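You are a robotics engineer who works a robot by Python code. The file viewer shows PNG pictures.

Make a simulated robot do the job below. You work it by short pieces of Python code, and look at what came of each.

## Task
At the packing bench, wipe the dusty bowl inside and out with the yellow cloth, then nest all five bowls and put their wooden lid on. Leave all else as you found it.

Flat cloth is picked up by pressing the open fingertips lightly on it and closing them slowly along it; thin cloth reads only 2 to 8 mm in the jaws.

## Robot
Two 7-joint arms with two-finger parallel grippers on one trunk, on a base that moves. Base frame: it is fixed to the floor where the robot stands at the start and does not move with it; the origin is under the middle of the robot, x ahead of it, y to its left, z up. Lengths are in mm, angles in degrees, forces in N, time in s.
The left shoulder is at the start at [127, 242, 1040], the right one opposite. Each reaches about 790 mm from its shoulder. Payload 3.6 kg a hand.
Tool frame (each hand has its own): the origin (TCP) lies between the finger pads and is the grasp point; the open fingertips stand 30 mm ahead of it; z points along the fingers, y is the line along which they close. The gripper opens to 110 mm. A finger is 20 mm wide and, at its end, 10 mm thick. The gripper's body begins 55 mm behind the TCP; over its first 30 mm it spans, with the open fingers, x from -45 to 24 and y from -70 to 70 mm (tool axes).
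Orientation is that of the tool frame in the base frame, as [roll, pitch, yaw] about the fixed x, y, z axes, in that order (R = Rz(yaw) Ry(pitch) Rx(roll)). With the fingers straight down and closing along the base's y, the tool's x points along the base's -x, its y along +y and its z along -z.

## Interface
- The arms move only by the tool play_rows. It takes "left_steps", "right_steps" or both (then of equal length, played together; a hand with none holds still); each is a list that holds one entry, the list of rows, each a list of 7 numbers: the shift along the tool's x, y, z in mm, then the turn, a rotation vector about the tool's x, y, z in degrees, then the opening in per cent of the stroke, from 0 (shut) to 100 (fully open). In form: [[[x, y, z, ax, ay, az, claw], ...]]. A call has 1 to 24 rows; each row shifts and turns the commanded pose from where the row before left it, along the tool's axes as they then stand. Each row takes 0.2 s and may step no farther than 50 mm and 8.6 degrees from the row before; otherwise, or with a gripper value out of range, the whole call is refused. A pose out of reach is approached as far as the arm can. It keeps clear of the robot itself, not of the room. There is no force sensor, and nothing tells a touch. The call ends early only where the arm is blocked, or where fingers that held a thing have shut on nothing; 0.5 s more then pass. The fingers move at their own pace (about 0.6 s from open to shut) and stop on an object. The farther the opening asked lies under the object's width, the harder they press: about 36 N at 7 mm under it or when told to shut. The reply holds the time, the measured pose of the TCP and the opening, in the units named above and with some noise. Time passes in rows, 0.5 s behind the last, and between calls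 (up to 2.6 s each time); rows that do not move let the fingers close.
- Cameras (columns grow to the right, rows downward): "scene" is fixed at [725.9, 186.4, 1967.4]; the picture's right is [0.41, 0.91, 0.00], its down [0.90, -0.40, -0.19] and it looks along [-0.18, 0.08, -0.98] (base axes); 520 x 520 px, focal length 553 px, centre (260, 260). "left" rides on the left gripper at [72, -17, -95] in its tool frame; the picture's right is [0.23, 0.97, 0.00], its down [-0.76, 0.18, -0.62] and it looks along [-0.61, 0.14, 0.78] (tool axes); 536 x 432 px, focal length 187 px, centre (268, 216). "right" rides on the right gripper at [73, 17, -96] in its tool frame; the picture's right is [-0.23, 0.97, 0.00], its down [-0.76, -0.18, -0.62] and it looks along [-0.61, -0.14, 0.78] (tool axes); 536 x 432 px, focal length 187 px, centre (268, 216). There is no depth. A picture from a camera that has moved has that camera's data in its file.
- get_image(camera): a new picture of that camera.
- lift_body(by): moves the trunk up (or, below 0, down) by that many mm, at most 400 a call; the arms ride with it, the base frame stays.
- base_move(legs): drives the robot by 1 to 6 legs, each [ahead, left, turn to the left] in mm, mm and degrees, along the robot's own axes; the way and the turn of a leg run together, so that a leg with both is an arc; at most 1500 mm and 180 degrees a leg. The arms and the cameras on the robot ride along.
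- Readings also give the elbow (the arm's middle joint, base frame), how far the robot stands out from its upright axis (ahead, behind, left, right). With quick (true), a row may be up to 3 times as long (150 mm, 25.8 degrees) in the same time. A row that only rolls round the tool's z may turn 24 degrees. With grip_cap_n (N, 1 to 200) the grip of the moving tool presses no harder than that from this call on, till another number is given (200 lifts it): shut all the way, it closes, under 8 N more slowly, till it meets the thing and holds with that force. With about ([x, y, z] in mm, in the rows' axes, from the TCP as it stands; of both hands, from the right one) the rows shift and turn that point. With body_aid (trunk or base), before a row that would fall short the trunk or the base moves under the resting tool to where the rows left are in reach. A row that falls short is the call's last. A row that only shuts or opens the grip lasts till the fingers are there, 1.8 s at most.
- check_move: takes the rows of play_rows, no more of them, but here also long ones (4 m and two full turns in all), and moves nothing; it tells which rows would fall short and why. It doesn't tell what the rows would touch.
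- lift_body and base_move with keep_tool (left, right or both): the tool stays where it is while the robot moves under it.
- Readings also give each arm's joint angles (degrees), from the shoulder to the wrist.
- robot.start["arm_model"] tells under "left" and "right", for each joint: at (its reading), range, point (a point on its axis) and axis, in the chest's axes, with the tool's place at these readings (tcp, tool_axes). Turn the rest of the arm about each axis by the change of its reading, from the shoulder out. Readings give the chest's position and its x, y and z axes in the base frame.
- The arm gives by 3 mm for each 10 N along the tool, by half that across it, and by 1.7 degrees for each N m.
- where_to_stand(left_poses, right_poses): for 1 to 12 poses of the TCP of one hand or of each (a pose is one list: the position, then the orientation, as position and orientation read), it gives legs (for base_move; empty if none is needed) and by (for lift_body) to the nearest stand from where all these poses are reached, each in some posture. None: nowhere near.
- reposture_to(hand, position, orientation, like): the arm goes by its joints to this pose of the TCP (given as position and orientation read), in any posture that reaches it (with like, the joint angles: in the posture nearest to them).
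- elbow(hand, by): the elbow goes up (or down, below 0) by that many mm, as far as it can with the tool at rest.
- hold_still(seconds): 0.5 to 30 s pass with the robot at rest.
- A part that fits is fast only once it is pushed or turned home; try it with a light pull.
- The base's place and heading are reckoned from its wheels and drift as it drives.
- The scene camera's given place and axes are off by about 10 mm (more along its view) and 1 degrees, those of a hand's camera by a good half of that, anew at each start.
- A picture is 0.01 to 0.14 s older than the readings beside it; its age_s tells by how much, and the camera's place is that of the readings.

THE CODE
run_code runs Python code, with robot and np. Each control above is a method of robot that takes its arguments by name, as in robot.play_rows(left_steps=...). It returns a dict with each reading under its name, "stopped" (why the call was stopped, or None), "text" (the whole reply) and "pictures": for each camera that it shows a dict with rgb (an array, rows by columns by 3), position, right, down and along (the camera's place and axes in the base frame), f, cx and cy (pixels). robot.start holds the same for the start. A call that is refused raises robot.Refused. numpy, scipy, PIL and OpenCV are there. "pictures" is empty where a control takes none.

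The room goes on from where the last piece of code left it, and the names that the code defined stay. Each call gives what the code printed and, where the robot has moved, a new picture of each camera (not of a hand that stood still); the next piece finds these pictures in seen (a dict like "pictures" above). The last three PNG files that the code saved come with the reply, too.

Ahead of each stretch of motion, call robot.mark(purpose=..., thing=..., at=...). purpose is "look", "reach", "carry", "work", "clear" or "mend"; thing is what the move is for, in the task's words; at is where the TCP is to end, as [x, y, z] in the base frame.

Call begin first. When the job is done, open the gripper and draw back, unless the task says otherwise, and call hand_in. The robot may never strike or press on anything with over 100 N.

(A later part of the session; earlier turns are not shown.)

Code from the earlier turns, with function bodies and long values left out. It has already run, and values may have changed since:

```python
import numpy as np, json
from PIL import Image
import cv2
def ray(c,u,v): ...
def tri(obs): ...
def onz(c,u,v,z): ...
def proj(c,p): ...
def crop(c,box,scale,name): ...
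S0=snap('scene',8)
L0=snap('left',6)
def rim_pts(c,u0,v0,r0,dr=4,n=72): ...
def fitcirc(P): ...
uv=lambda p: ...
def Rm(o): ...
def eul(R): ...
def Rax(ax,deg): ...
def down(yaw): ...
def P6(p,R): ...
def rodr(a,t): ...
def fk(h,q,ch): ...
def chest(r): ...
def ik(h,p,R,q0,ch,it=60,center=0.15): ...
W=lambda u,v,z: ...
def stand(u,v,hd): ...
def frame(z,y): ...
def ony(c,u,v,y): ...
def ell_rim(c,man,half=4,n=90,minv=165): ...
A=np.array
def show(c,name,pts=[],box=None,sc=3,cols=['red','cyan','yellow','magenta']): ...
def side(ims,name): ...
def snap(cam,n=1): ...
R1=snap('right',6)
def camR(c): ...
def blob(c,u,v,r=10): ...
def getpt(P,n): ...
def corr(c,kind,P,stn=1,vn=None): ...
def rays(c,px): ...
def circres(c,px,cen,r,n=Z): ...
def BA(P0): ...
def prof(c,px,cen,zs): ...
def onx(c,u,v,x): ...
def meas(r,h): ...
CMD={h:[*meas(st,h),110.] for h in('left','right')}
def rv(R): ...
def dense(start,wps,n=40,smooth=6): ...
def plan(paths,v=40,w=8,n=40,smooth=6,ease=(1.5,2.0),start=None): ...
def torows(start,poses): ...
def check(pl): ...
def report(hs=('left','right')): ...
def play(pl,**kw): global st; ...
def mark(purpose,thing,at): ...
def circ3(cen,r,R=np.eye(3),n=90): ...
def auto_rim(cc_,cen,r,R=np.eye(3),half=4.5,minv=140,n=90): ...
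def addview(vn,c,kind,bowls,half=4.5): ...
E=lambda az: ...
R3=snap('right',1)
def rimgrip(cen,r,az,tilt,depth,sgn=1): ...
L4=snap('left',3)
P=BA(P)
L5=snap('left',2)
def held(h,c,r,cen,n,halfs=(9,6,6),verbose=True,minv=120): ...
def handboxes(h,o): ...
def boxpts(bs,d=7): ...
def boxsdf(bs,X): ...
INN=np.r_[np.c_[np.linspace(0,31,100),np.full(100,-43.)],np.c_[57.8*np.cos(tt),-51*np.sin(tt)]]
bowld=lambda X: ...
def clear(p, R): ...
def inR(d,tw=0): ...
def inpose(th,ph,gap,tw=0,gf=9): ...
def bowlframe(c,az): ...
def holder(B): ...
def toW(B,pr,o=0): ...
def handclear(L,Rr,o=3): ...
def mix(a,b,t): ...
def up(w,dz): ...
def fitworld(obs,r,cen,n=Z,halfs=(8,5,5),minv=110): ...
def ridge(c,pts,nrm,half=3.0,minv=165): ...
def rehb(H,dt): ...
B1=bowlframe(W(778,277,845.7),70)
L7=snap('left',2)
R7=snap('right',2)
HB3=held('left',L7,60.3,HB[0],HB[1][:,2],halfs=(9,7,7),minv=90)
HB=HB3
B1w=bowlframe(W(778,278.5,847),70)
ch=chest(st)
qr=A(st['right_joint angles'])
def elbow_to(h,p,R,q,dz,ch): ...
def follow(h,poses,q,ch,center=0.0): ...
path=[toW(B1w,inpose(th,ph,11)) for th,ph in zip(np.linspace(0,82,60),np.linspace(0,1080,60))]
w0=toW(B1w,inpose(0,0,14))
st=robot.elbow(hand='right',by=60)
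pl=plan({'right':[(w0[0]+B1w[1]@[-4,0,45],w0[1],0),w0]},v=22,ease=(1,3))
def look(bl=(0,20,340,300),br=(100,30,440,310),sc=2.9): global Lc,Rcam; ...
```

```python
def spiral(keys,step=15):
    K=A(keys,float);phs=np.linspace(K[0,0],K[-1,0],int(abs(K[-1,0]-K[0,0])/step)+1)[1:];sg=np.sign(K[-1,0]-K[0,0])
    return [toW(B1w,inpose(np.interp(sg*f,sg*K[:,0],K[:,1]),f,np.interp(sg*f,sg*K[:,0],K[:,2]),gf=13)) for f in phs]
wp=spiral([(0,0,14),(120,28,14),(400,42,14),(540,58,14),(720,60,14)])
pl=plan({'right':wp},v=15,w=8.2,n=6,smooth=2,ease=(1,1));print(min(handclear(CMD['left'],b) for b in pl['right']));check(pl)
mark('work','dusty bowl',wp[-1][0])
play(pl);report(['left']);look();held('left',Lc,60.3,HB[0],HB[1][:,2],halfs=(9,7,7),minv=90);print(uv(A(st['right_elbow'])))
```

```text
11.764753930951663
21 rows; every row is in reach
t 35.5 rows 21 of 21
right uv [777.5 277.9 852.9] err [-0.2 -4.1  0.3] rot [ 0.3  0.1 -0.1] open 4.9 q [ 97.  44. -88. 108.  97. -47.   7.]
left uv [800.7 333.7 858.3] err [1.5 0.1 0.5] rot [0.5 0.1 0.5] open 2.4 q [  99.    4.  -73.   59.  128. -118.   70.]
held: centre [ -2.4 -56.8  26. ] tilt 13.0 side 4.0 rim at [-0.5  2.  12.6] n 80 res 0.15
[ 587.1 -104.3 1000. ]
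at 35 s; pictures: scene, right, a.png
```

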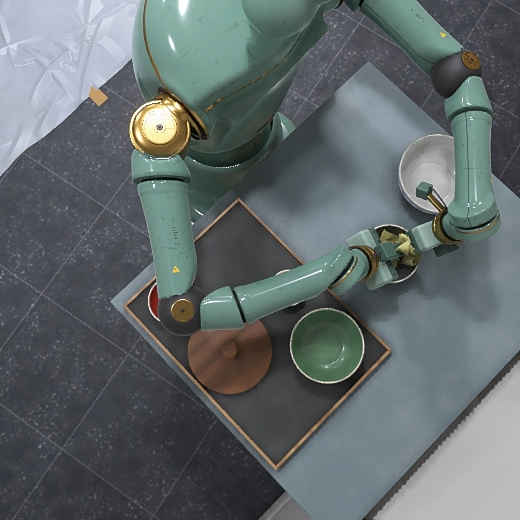

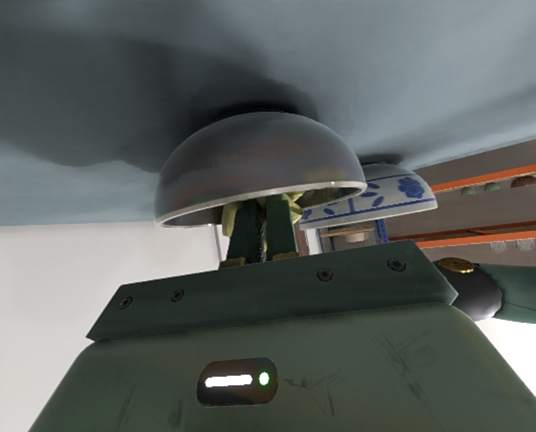

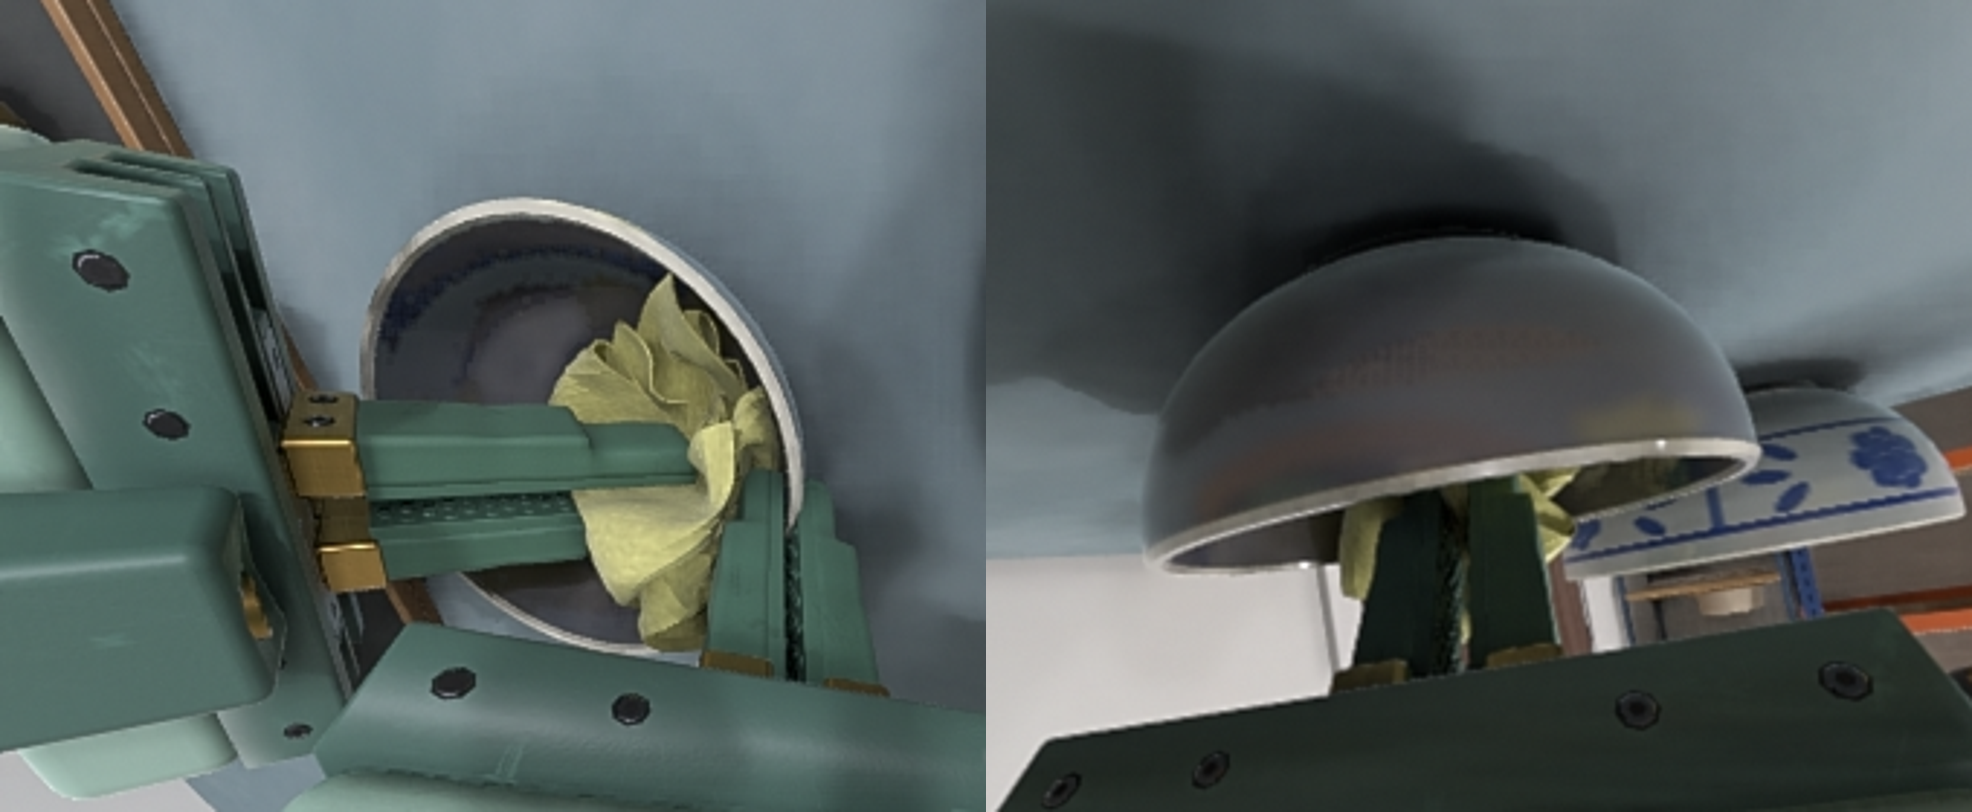

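```python
def enh(c,box,sc,g=1.8,sat=1.5):
    f=c['f32'];m=f.mean(2,keepdims=True);return crop(dict(rgb=np.clip((m+(f-m)*sat)*g,0,255).astype(np.uint8)),box,sc,'a.png')
L8=Lc;S8=snap('scene',2)
side([enh(S0,(425,264,495,334),12,1.5),enh(S8,(360,218,430,288),12,1.5)],'b.png')
side([enh(c,(112,80,290,255),3.7) for c in(L5,L7,L8)],'a.png')
```

```text
at 35 s; pictures: b.png, a.png
```

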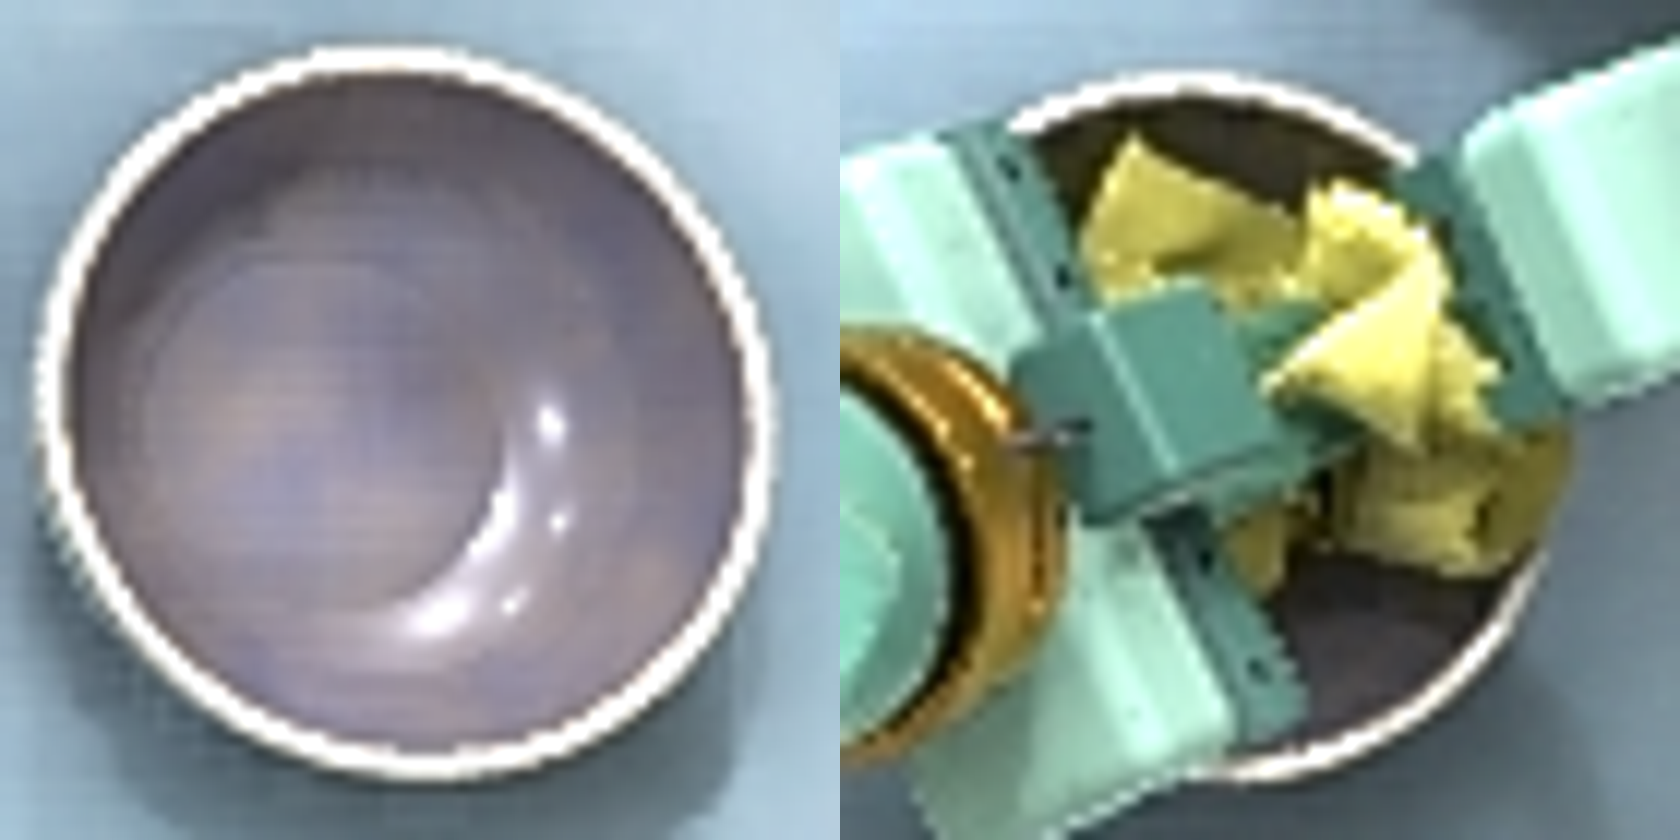

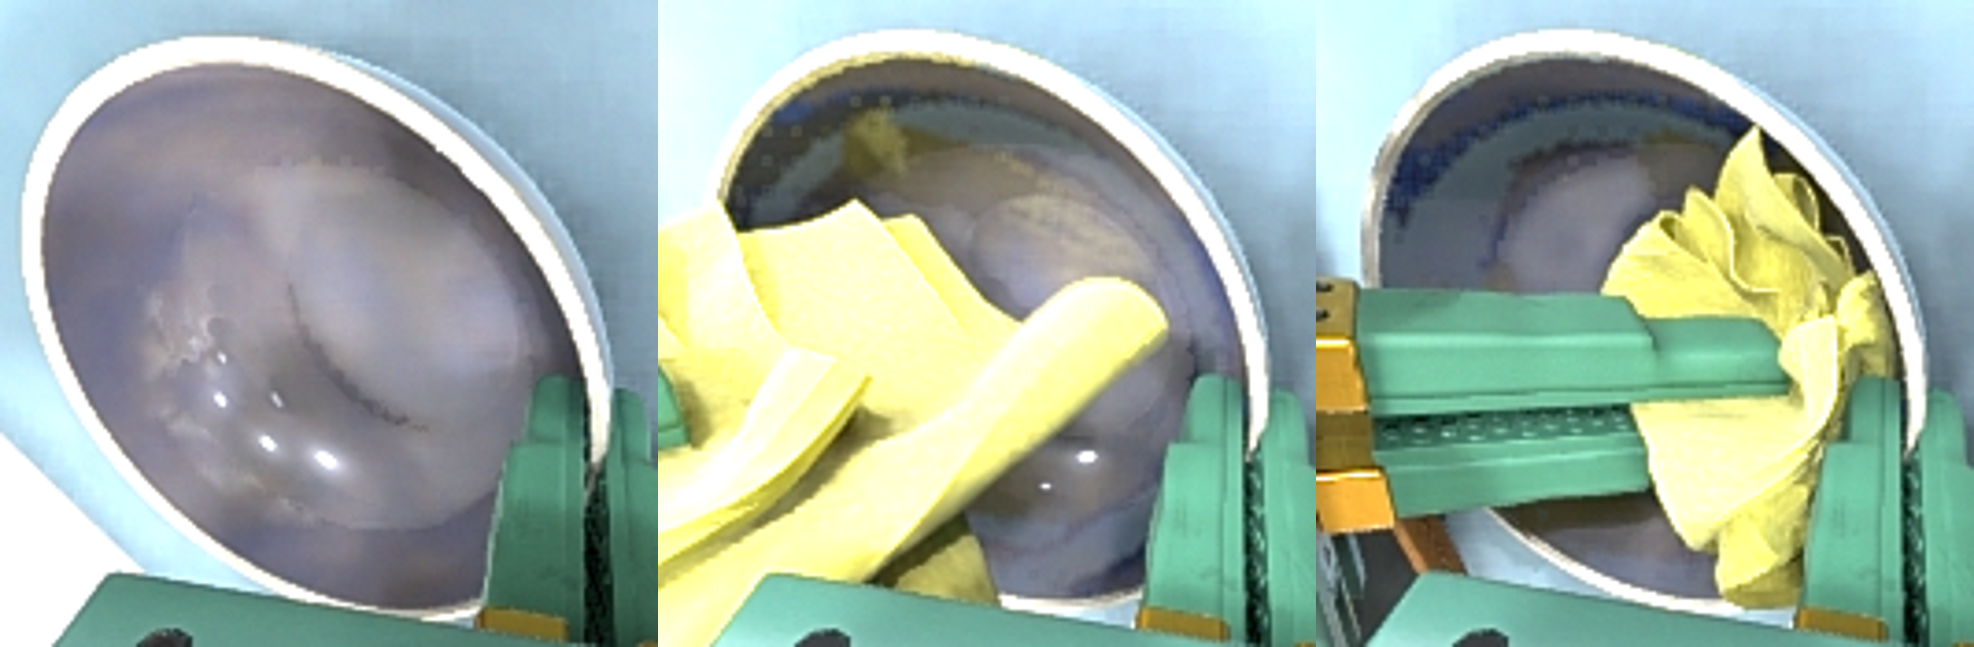

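```python
wp=spiral([(0,60,14),(90,62,12),(270,66,12),(360,76,13),(540,78,12)])
pl=plan({'right':wp},v=15,w=8.2,n=6,smooth=2,ease=(1,1));print(np.round([handclear(CMD['left'],b) for b in pl['right']]));check(pl)
mark('work','dusty bowl',wp[-1][0])
play(pl);report(['left']);look();held('left',Lc,60.3,HB[0],HB[1][:,2],halfs=(9,7,7),minv=90);print(uv(A(st['right_elbow'])))
L9=Lc;S9=snap('scene',2);side([enh(L9,(112,80,290,255),5),enh(S9,(360,218,430,288),12,1.5)],'b.png')
```

```text
[12. 14. 18. 18. 19. 21. 23. 23. 21. 20. 19. 17. 12. 12. 12. 15. 18. 18. 19. 21. 23. 24.]
22 rows; every row is in reach
t 40.4 rows 22 of 22
right uv [764.3 242.4 869.7] err [-0.6 -0.2  0.2] rot [ 0.2  0.  -0. ] open 4.8 q [ 122.   32. -107.  100.  124.  -79.   20.]
left uv [800.4 333.6 858.4] err [ 1.2 -0.1  0.6] rot [0.4 0.1 0.2] open 2.4 q [  99.    4.  -73.   60.  128. -118.   70.]
held: centre [ -2.5 -56.8  26.1] tilt 12.8 side 3.8 rim at [-0.5  2.  12.8] n 83 res 0.09
[ 614.8  -46.9 1104.2]
at 41 s; pictures: scene, right, a.png, b.png
```

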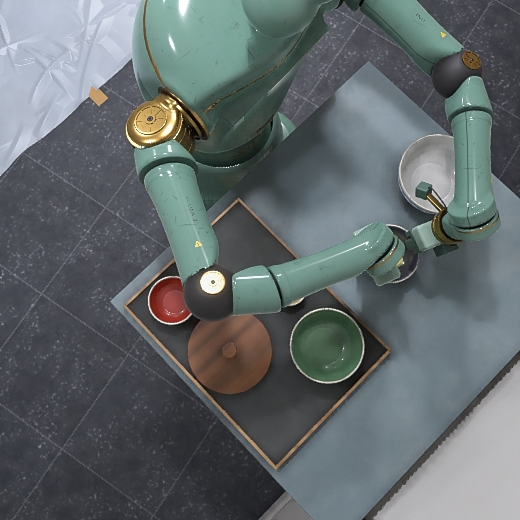

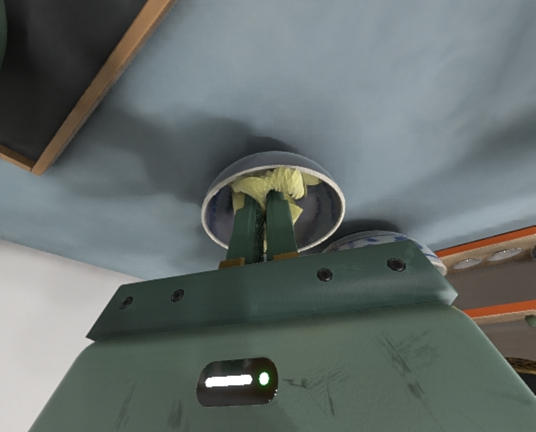

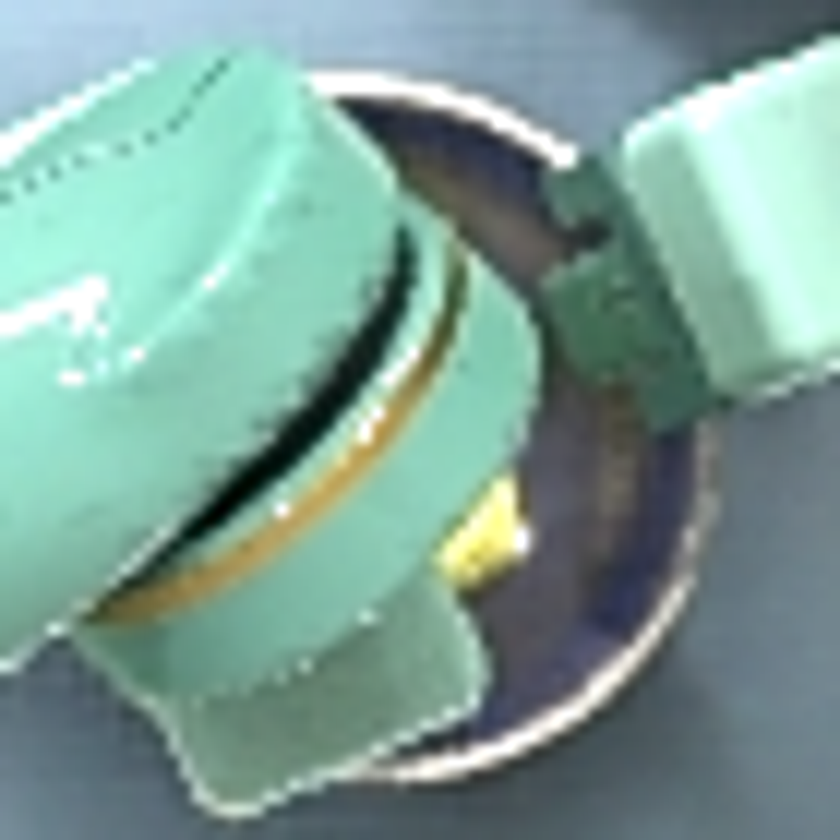

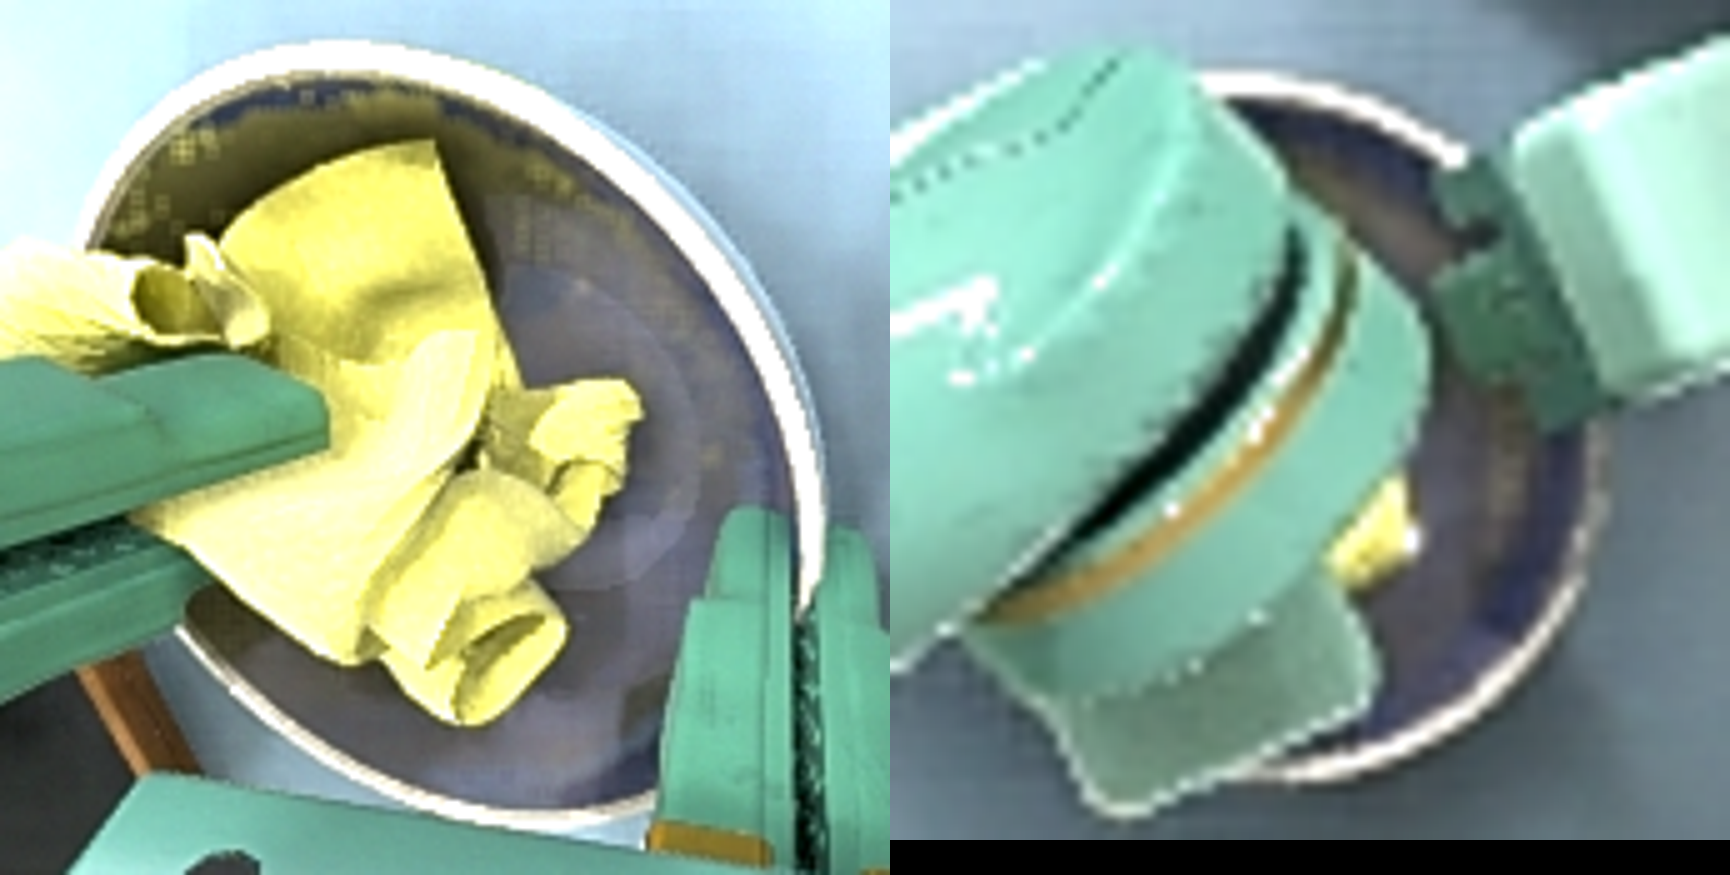

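```python
def col(c,u,v,r=3):return np.median(c['f32'][v-r:v+r+1,u-r:u+r+1].reshape(-1,3),0)
for n,(u,v) in dict(floorR=(243,150),floorB=(238,190),wallB=(205,232),wallB2=(225,228),wallR=(258,165),wallL=(175,218),farlow=(180,135),table=(300,60),body=(250,275)).items():
    print(n,[tuple(int(x) for x in col(c,u,v)) for c in(L5,L7,L8,L9)])
R9=Rcam
side([enh(R7,(185,80,335,210),6.4,1.7),enh(R9,(195,140,355,270),6.4,1.7)],'a.png')
```

```text
floorR [(80, 80, 83), (91, 90, 91), (110, 108, 67), (68, 68, 71)]
floorB [(74, 75, 78), (73, 74, 78), (135, 135, 99), (70, 71, 78)]
wallB [(66, 64, 69), (64, 65, 70), (68, 69, 75), (62, 63, 66)]
wallB2 [(55, 55, 58), (66, 69, 74), (148, 147, 98), (72, 71, 74)]
wallR [(49, 49, 53), (77, 80, 88), (162, 160, 107), (60, 61, 64)]
wallL [(66, 64, 67), (216, 213, 143), (30, 30, 23), (49, 48, 46)]
farlow [(92, 89, 92), (61, 60, 55), (71, 72, 75), (157, 155, 98)]
table [(111, 125, 133), (131, 147, 157), (125, 140, 149), (127, 142, 151)]
body [(58, 73, 70), (87, 107, 104), (82, 101, 99), (85, 104, 101)]
at 41 s; pictures: a.png
```

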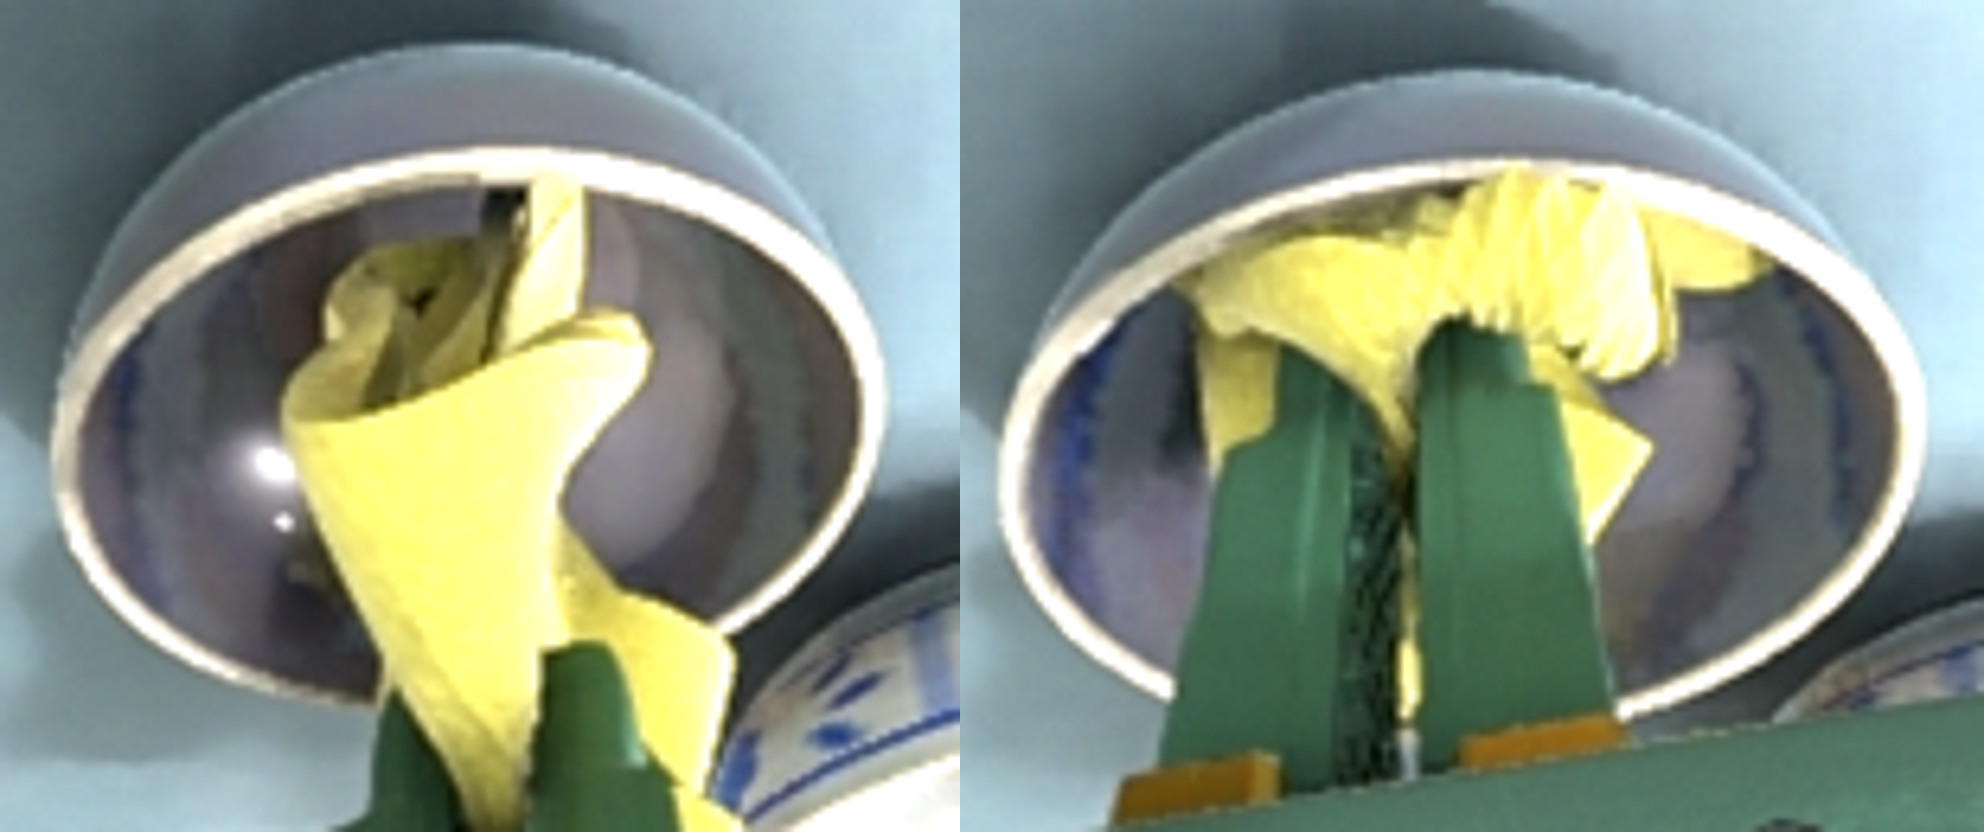

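```python
side([enh(R3,(75,20,190,140),7,1.4,1.2),enh(R1,(285,0,400,70),7,1.2,1.2)],'a.png')
side([enh(R1,(245,90,395,230),6,1.3,1.2),enh(L0,(35,160,125,230),10,1.3,1.1)],'b.png')
side([enh(L4,(360,75,536,275),5,1.2,2),enh(L0,(230,82,345,118),9,1.2,1.2)],'c.png')
```

```text
at 41 s; pictures: b.png, a.png, c.png
```

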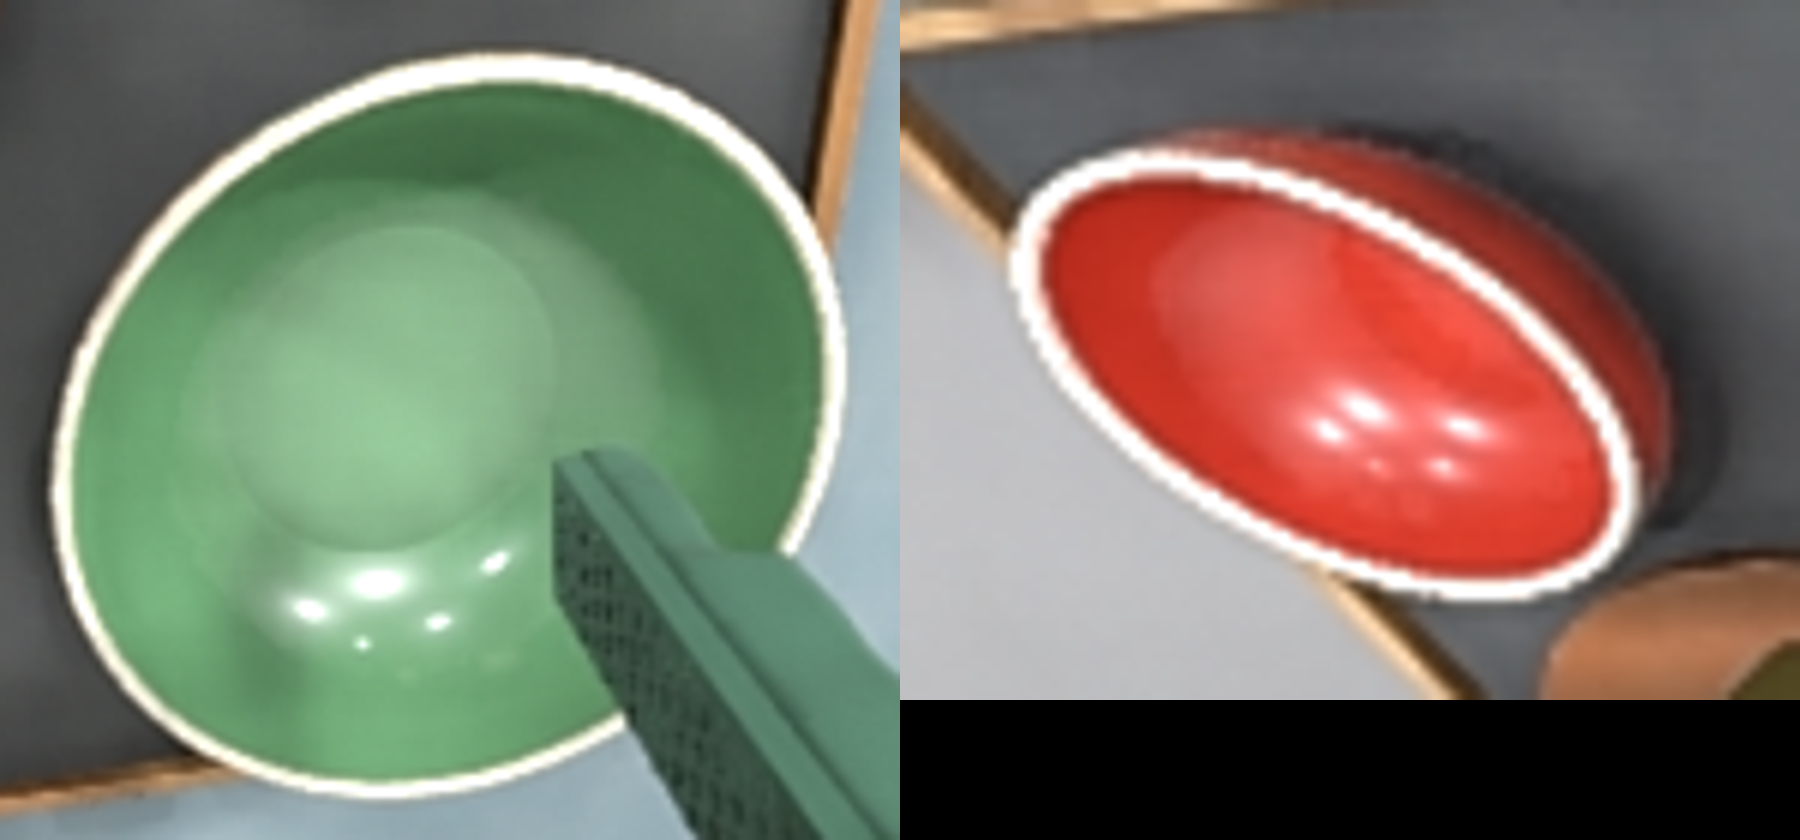

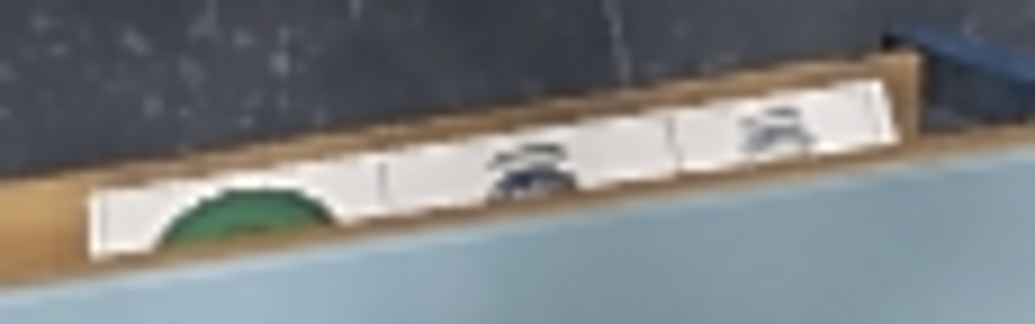

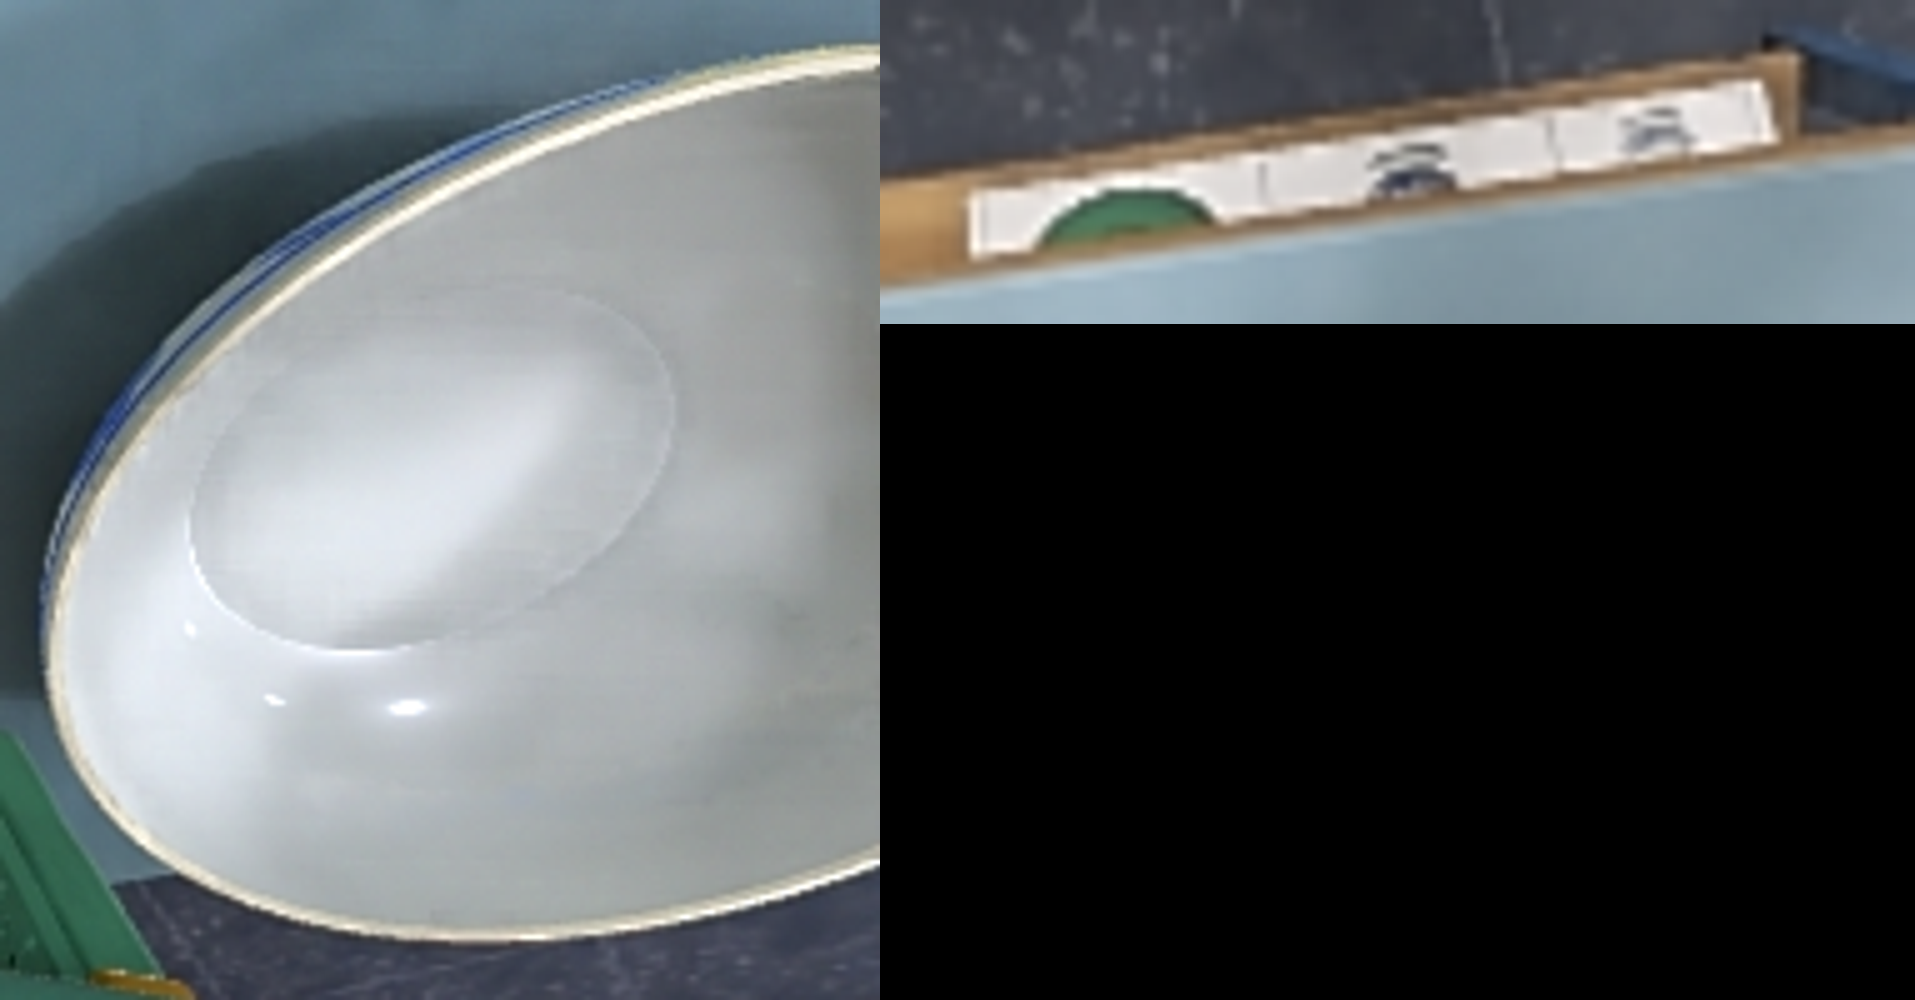

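```python
def enh(c,box,sc,g=1.8,sat=1.5):
    f=c['f32'];m=f.mean(2,keepdims=True);im=Image.fromarray(np.clip((m+(f-m)*sat)*g,0,255).astype(np.uint8)).crop(box);return im.resize((int(im.width*sc),int(im.height*sc)),Image.BICUBIC)
wp=spiral([(180,78,12),(240,66,9),(360,58,9),(540,52,9),(630,40,9)])
pl=plan({'right':wp},v=14,w=8.2,n=6,smooth=2,ease=(1,1));print(np.round([handclear(CMD['left'],b) for b in pl['right']]));check(pl)
mark('work','dusty bowl',wp[-1][0])
play(pl);report(['left']);look();held('left',Lc,60.3,HB[0],HB[1][:,2],halfs=(9,7,7),minv=90);print(uv(A(st['right_elbow'])))
b=fitworld([corr(Rcam,'right',P)],60.3,B1[0])
S9=snap('scene',2);side([enh(Lc,(112,80,290,255),5),enh(S9,(360,218,430,288),12,1.5)],'b.png')
```

```text
[24. 23. 21. 20. 19. 12. 12. 12. 13. 19. 20. 21. 23. 24. 23. 23. 22.]
17 rows; every row is in reach
t 44.5 rows 17 of 17
right uv [785.2 257.2 847.7] err [-0.9 -2.5  1.7] rot [-0.   0.1  0.1] open 4.8 q [ 120.   38. -112.  111.   87.  -53.   29.]
left uv [800.3 333.7 858.4] err [ 1.1 -0.1  0.6] rot [0.3 0.1 0.2] open 2.4 q [  99.    4.  -73.   60.  128. -118.   70.]
held: centre [ -2.6 -56.7  25.9] tilt 13.0 side 3.9 rim at [-0.4  2.  12.5] n 79 res 0.12
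[ 605.7  -73.8 1084.9]
bowl [777.8 278.1 848.2] lean u,v [-0.   0.3] [94] 0.22
at 44 s; pictures: scene, right, a.png, b.png
```

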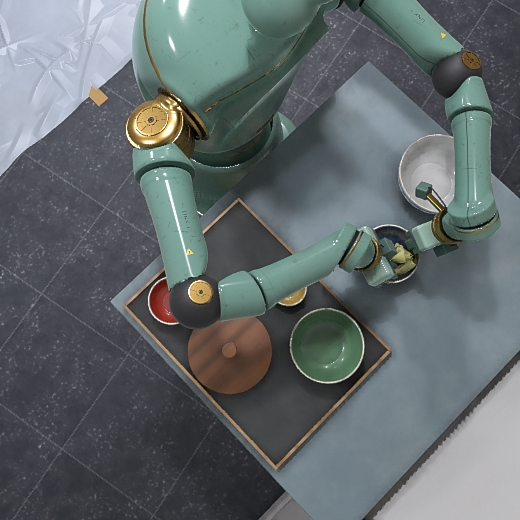

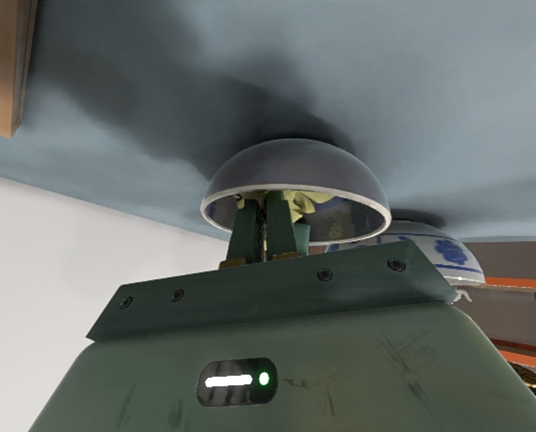

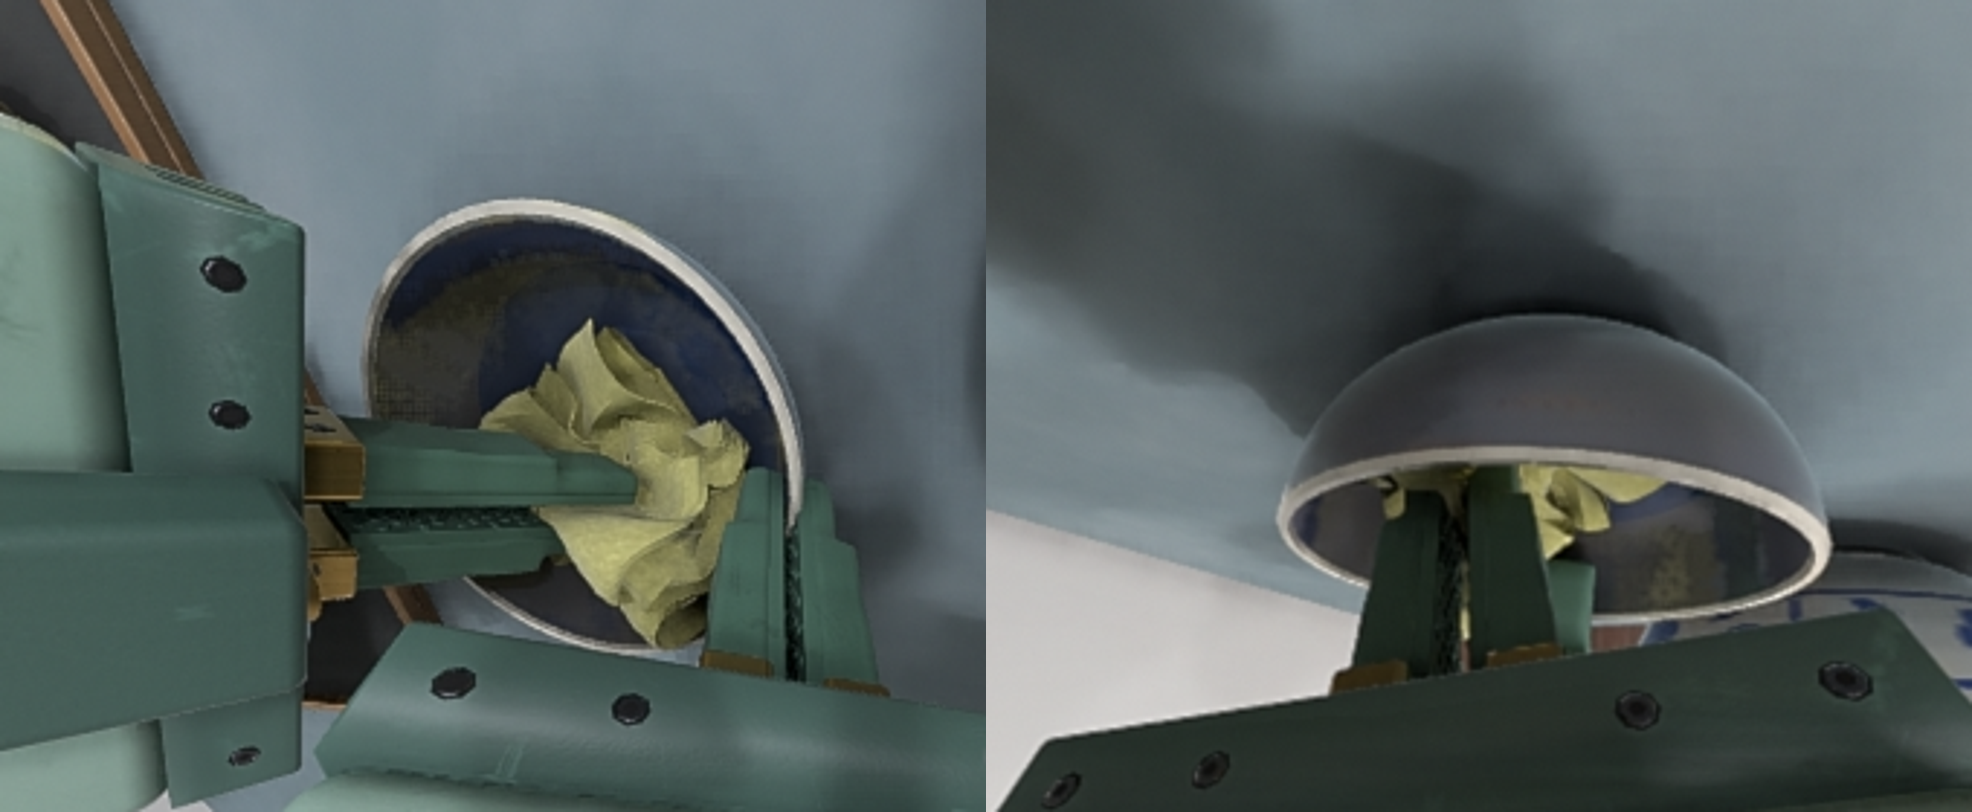

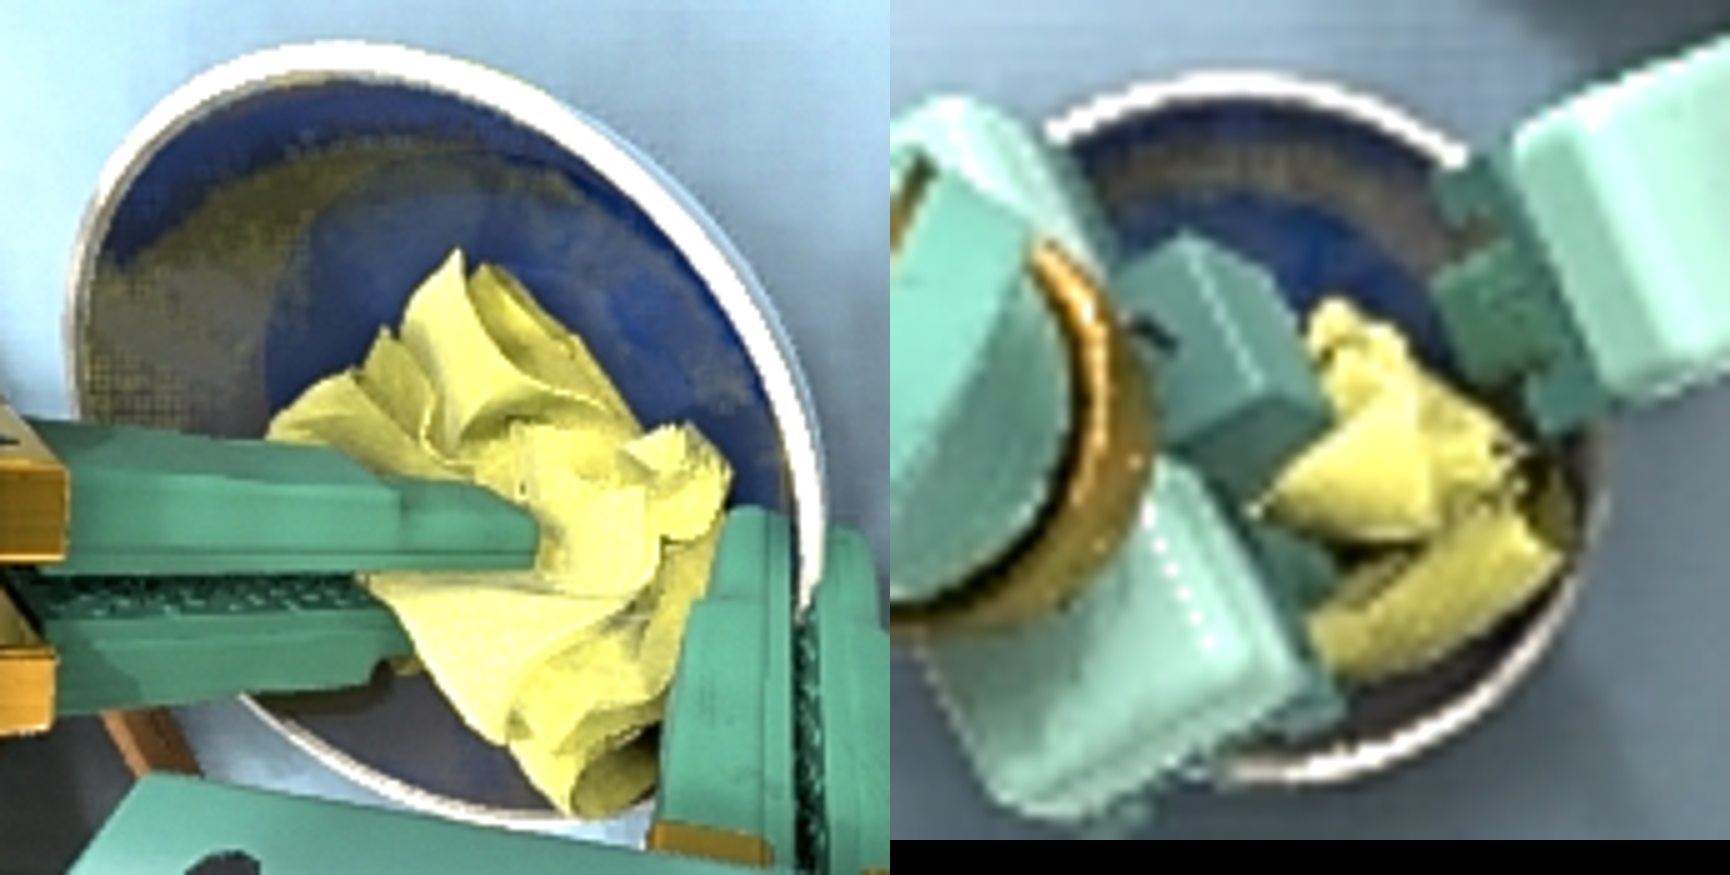

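```python
def bowlnow():
    p,R=meas(st,'left');return p+R@HB[0],R@HB[1]
def polar(c,kind,PR,sign,B=None,N=600,g=2.0):
    from PIL import ImageDraw
    B=B or bowlnow();k=corr(c,kind,P);sl=np.r_[0,np.cumsum(np.linalg.norm(np.diff(PR,axis=0),axis=1))]
    yy,xx=np.mgrid[1:-1:N*1j,-1:1:N*1j];rr=np.hypot(xx,yy)*sl[-1];a=np.arctan2(yy,xx)
    r=np.interp(rr,sl,PR[:,0]);z=np.interp(rr,sl,PR[:,1]);dr=np.interp(rr+1,sl,PR[:,0])-np.interp(rr-1,sl,PR[:,0]);dz=np.interp(rr+1,sl,PR[:,1])-np.interp(rr-1,sl,PR[:,1])
    X=np.stack([r*np.cos(a),r*np.sin(a),z],-1);Nn=sign*np.stack([-dz*np.cos(a),-dz*np.sin(a),dr],-1);cb=B[1].T@(k['position']-B[0])
    vis=(rr<sl[-1])&(((cb-X)*Nn).sum(-1)>0)
    if sign>0:
        t=-X[...,2]/(cb[2]-X[...,2]);Q=X+(cb-X)*t[...,None];vis&=np.hypot(Q[...,0],Q[...,1])<59
    px=proj(k,X@B[1].T+B[0]).astype(np.float32);f=cv2.remap(c['f32'].astype(np.float32),px[...,0]-.5,px[...,1]-.5,cv2.INTER_LINEAR);m=f.mean(2,keepdims=True)
    im=Image.fromarray((np.clip((m+(f-m)*1.5)*g,0,255)*vis[...,None]).astype(np.uint8));d=ImageDraw.Draw(im)
    for t in range(0,360,30):d.text((N/2*(1+.93*np.cos(np.radians(t)))-8,N/2*(1-.93*np.sin(np.radians(t)))-5),str(t),fill='red')
    return im
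def maps(PR=INN,sign=1,name='b.png'):
    global Sc
    Sc=snap('scene',2);side([polar(c,k,PR,sign) for c,k in((Lc,'left'),(Rcam,'right'),(Sc,'scene'))],name)
maps()
```

```text
at 44 s; pictures: b.png
```

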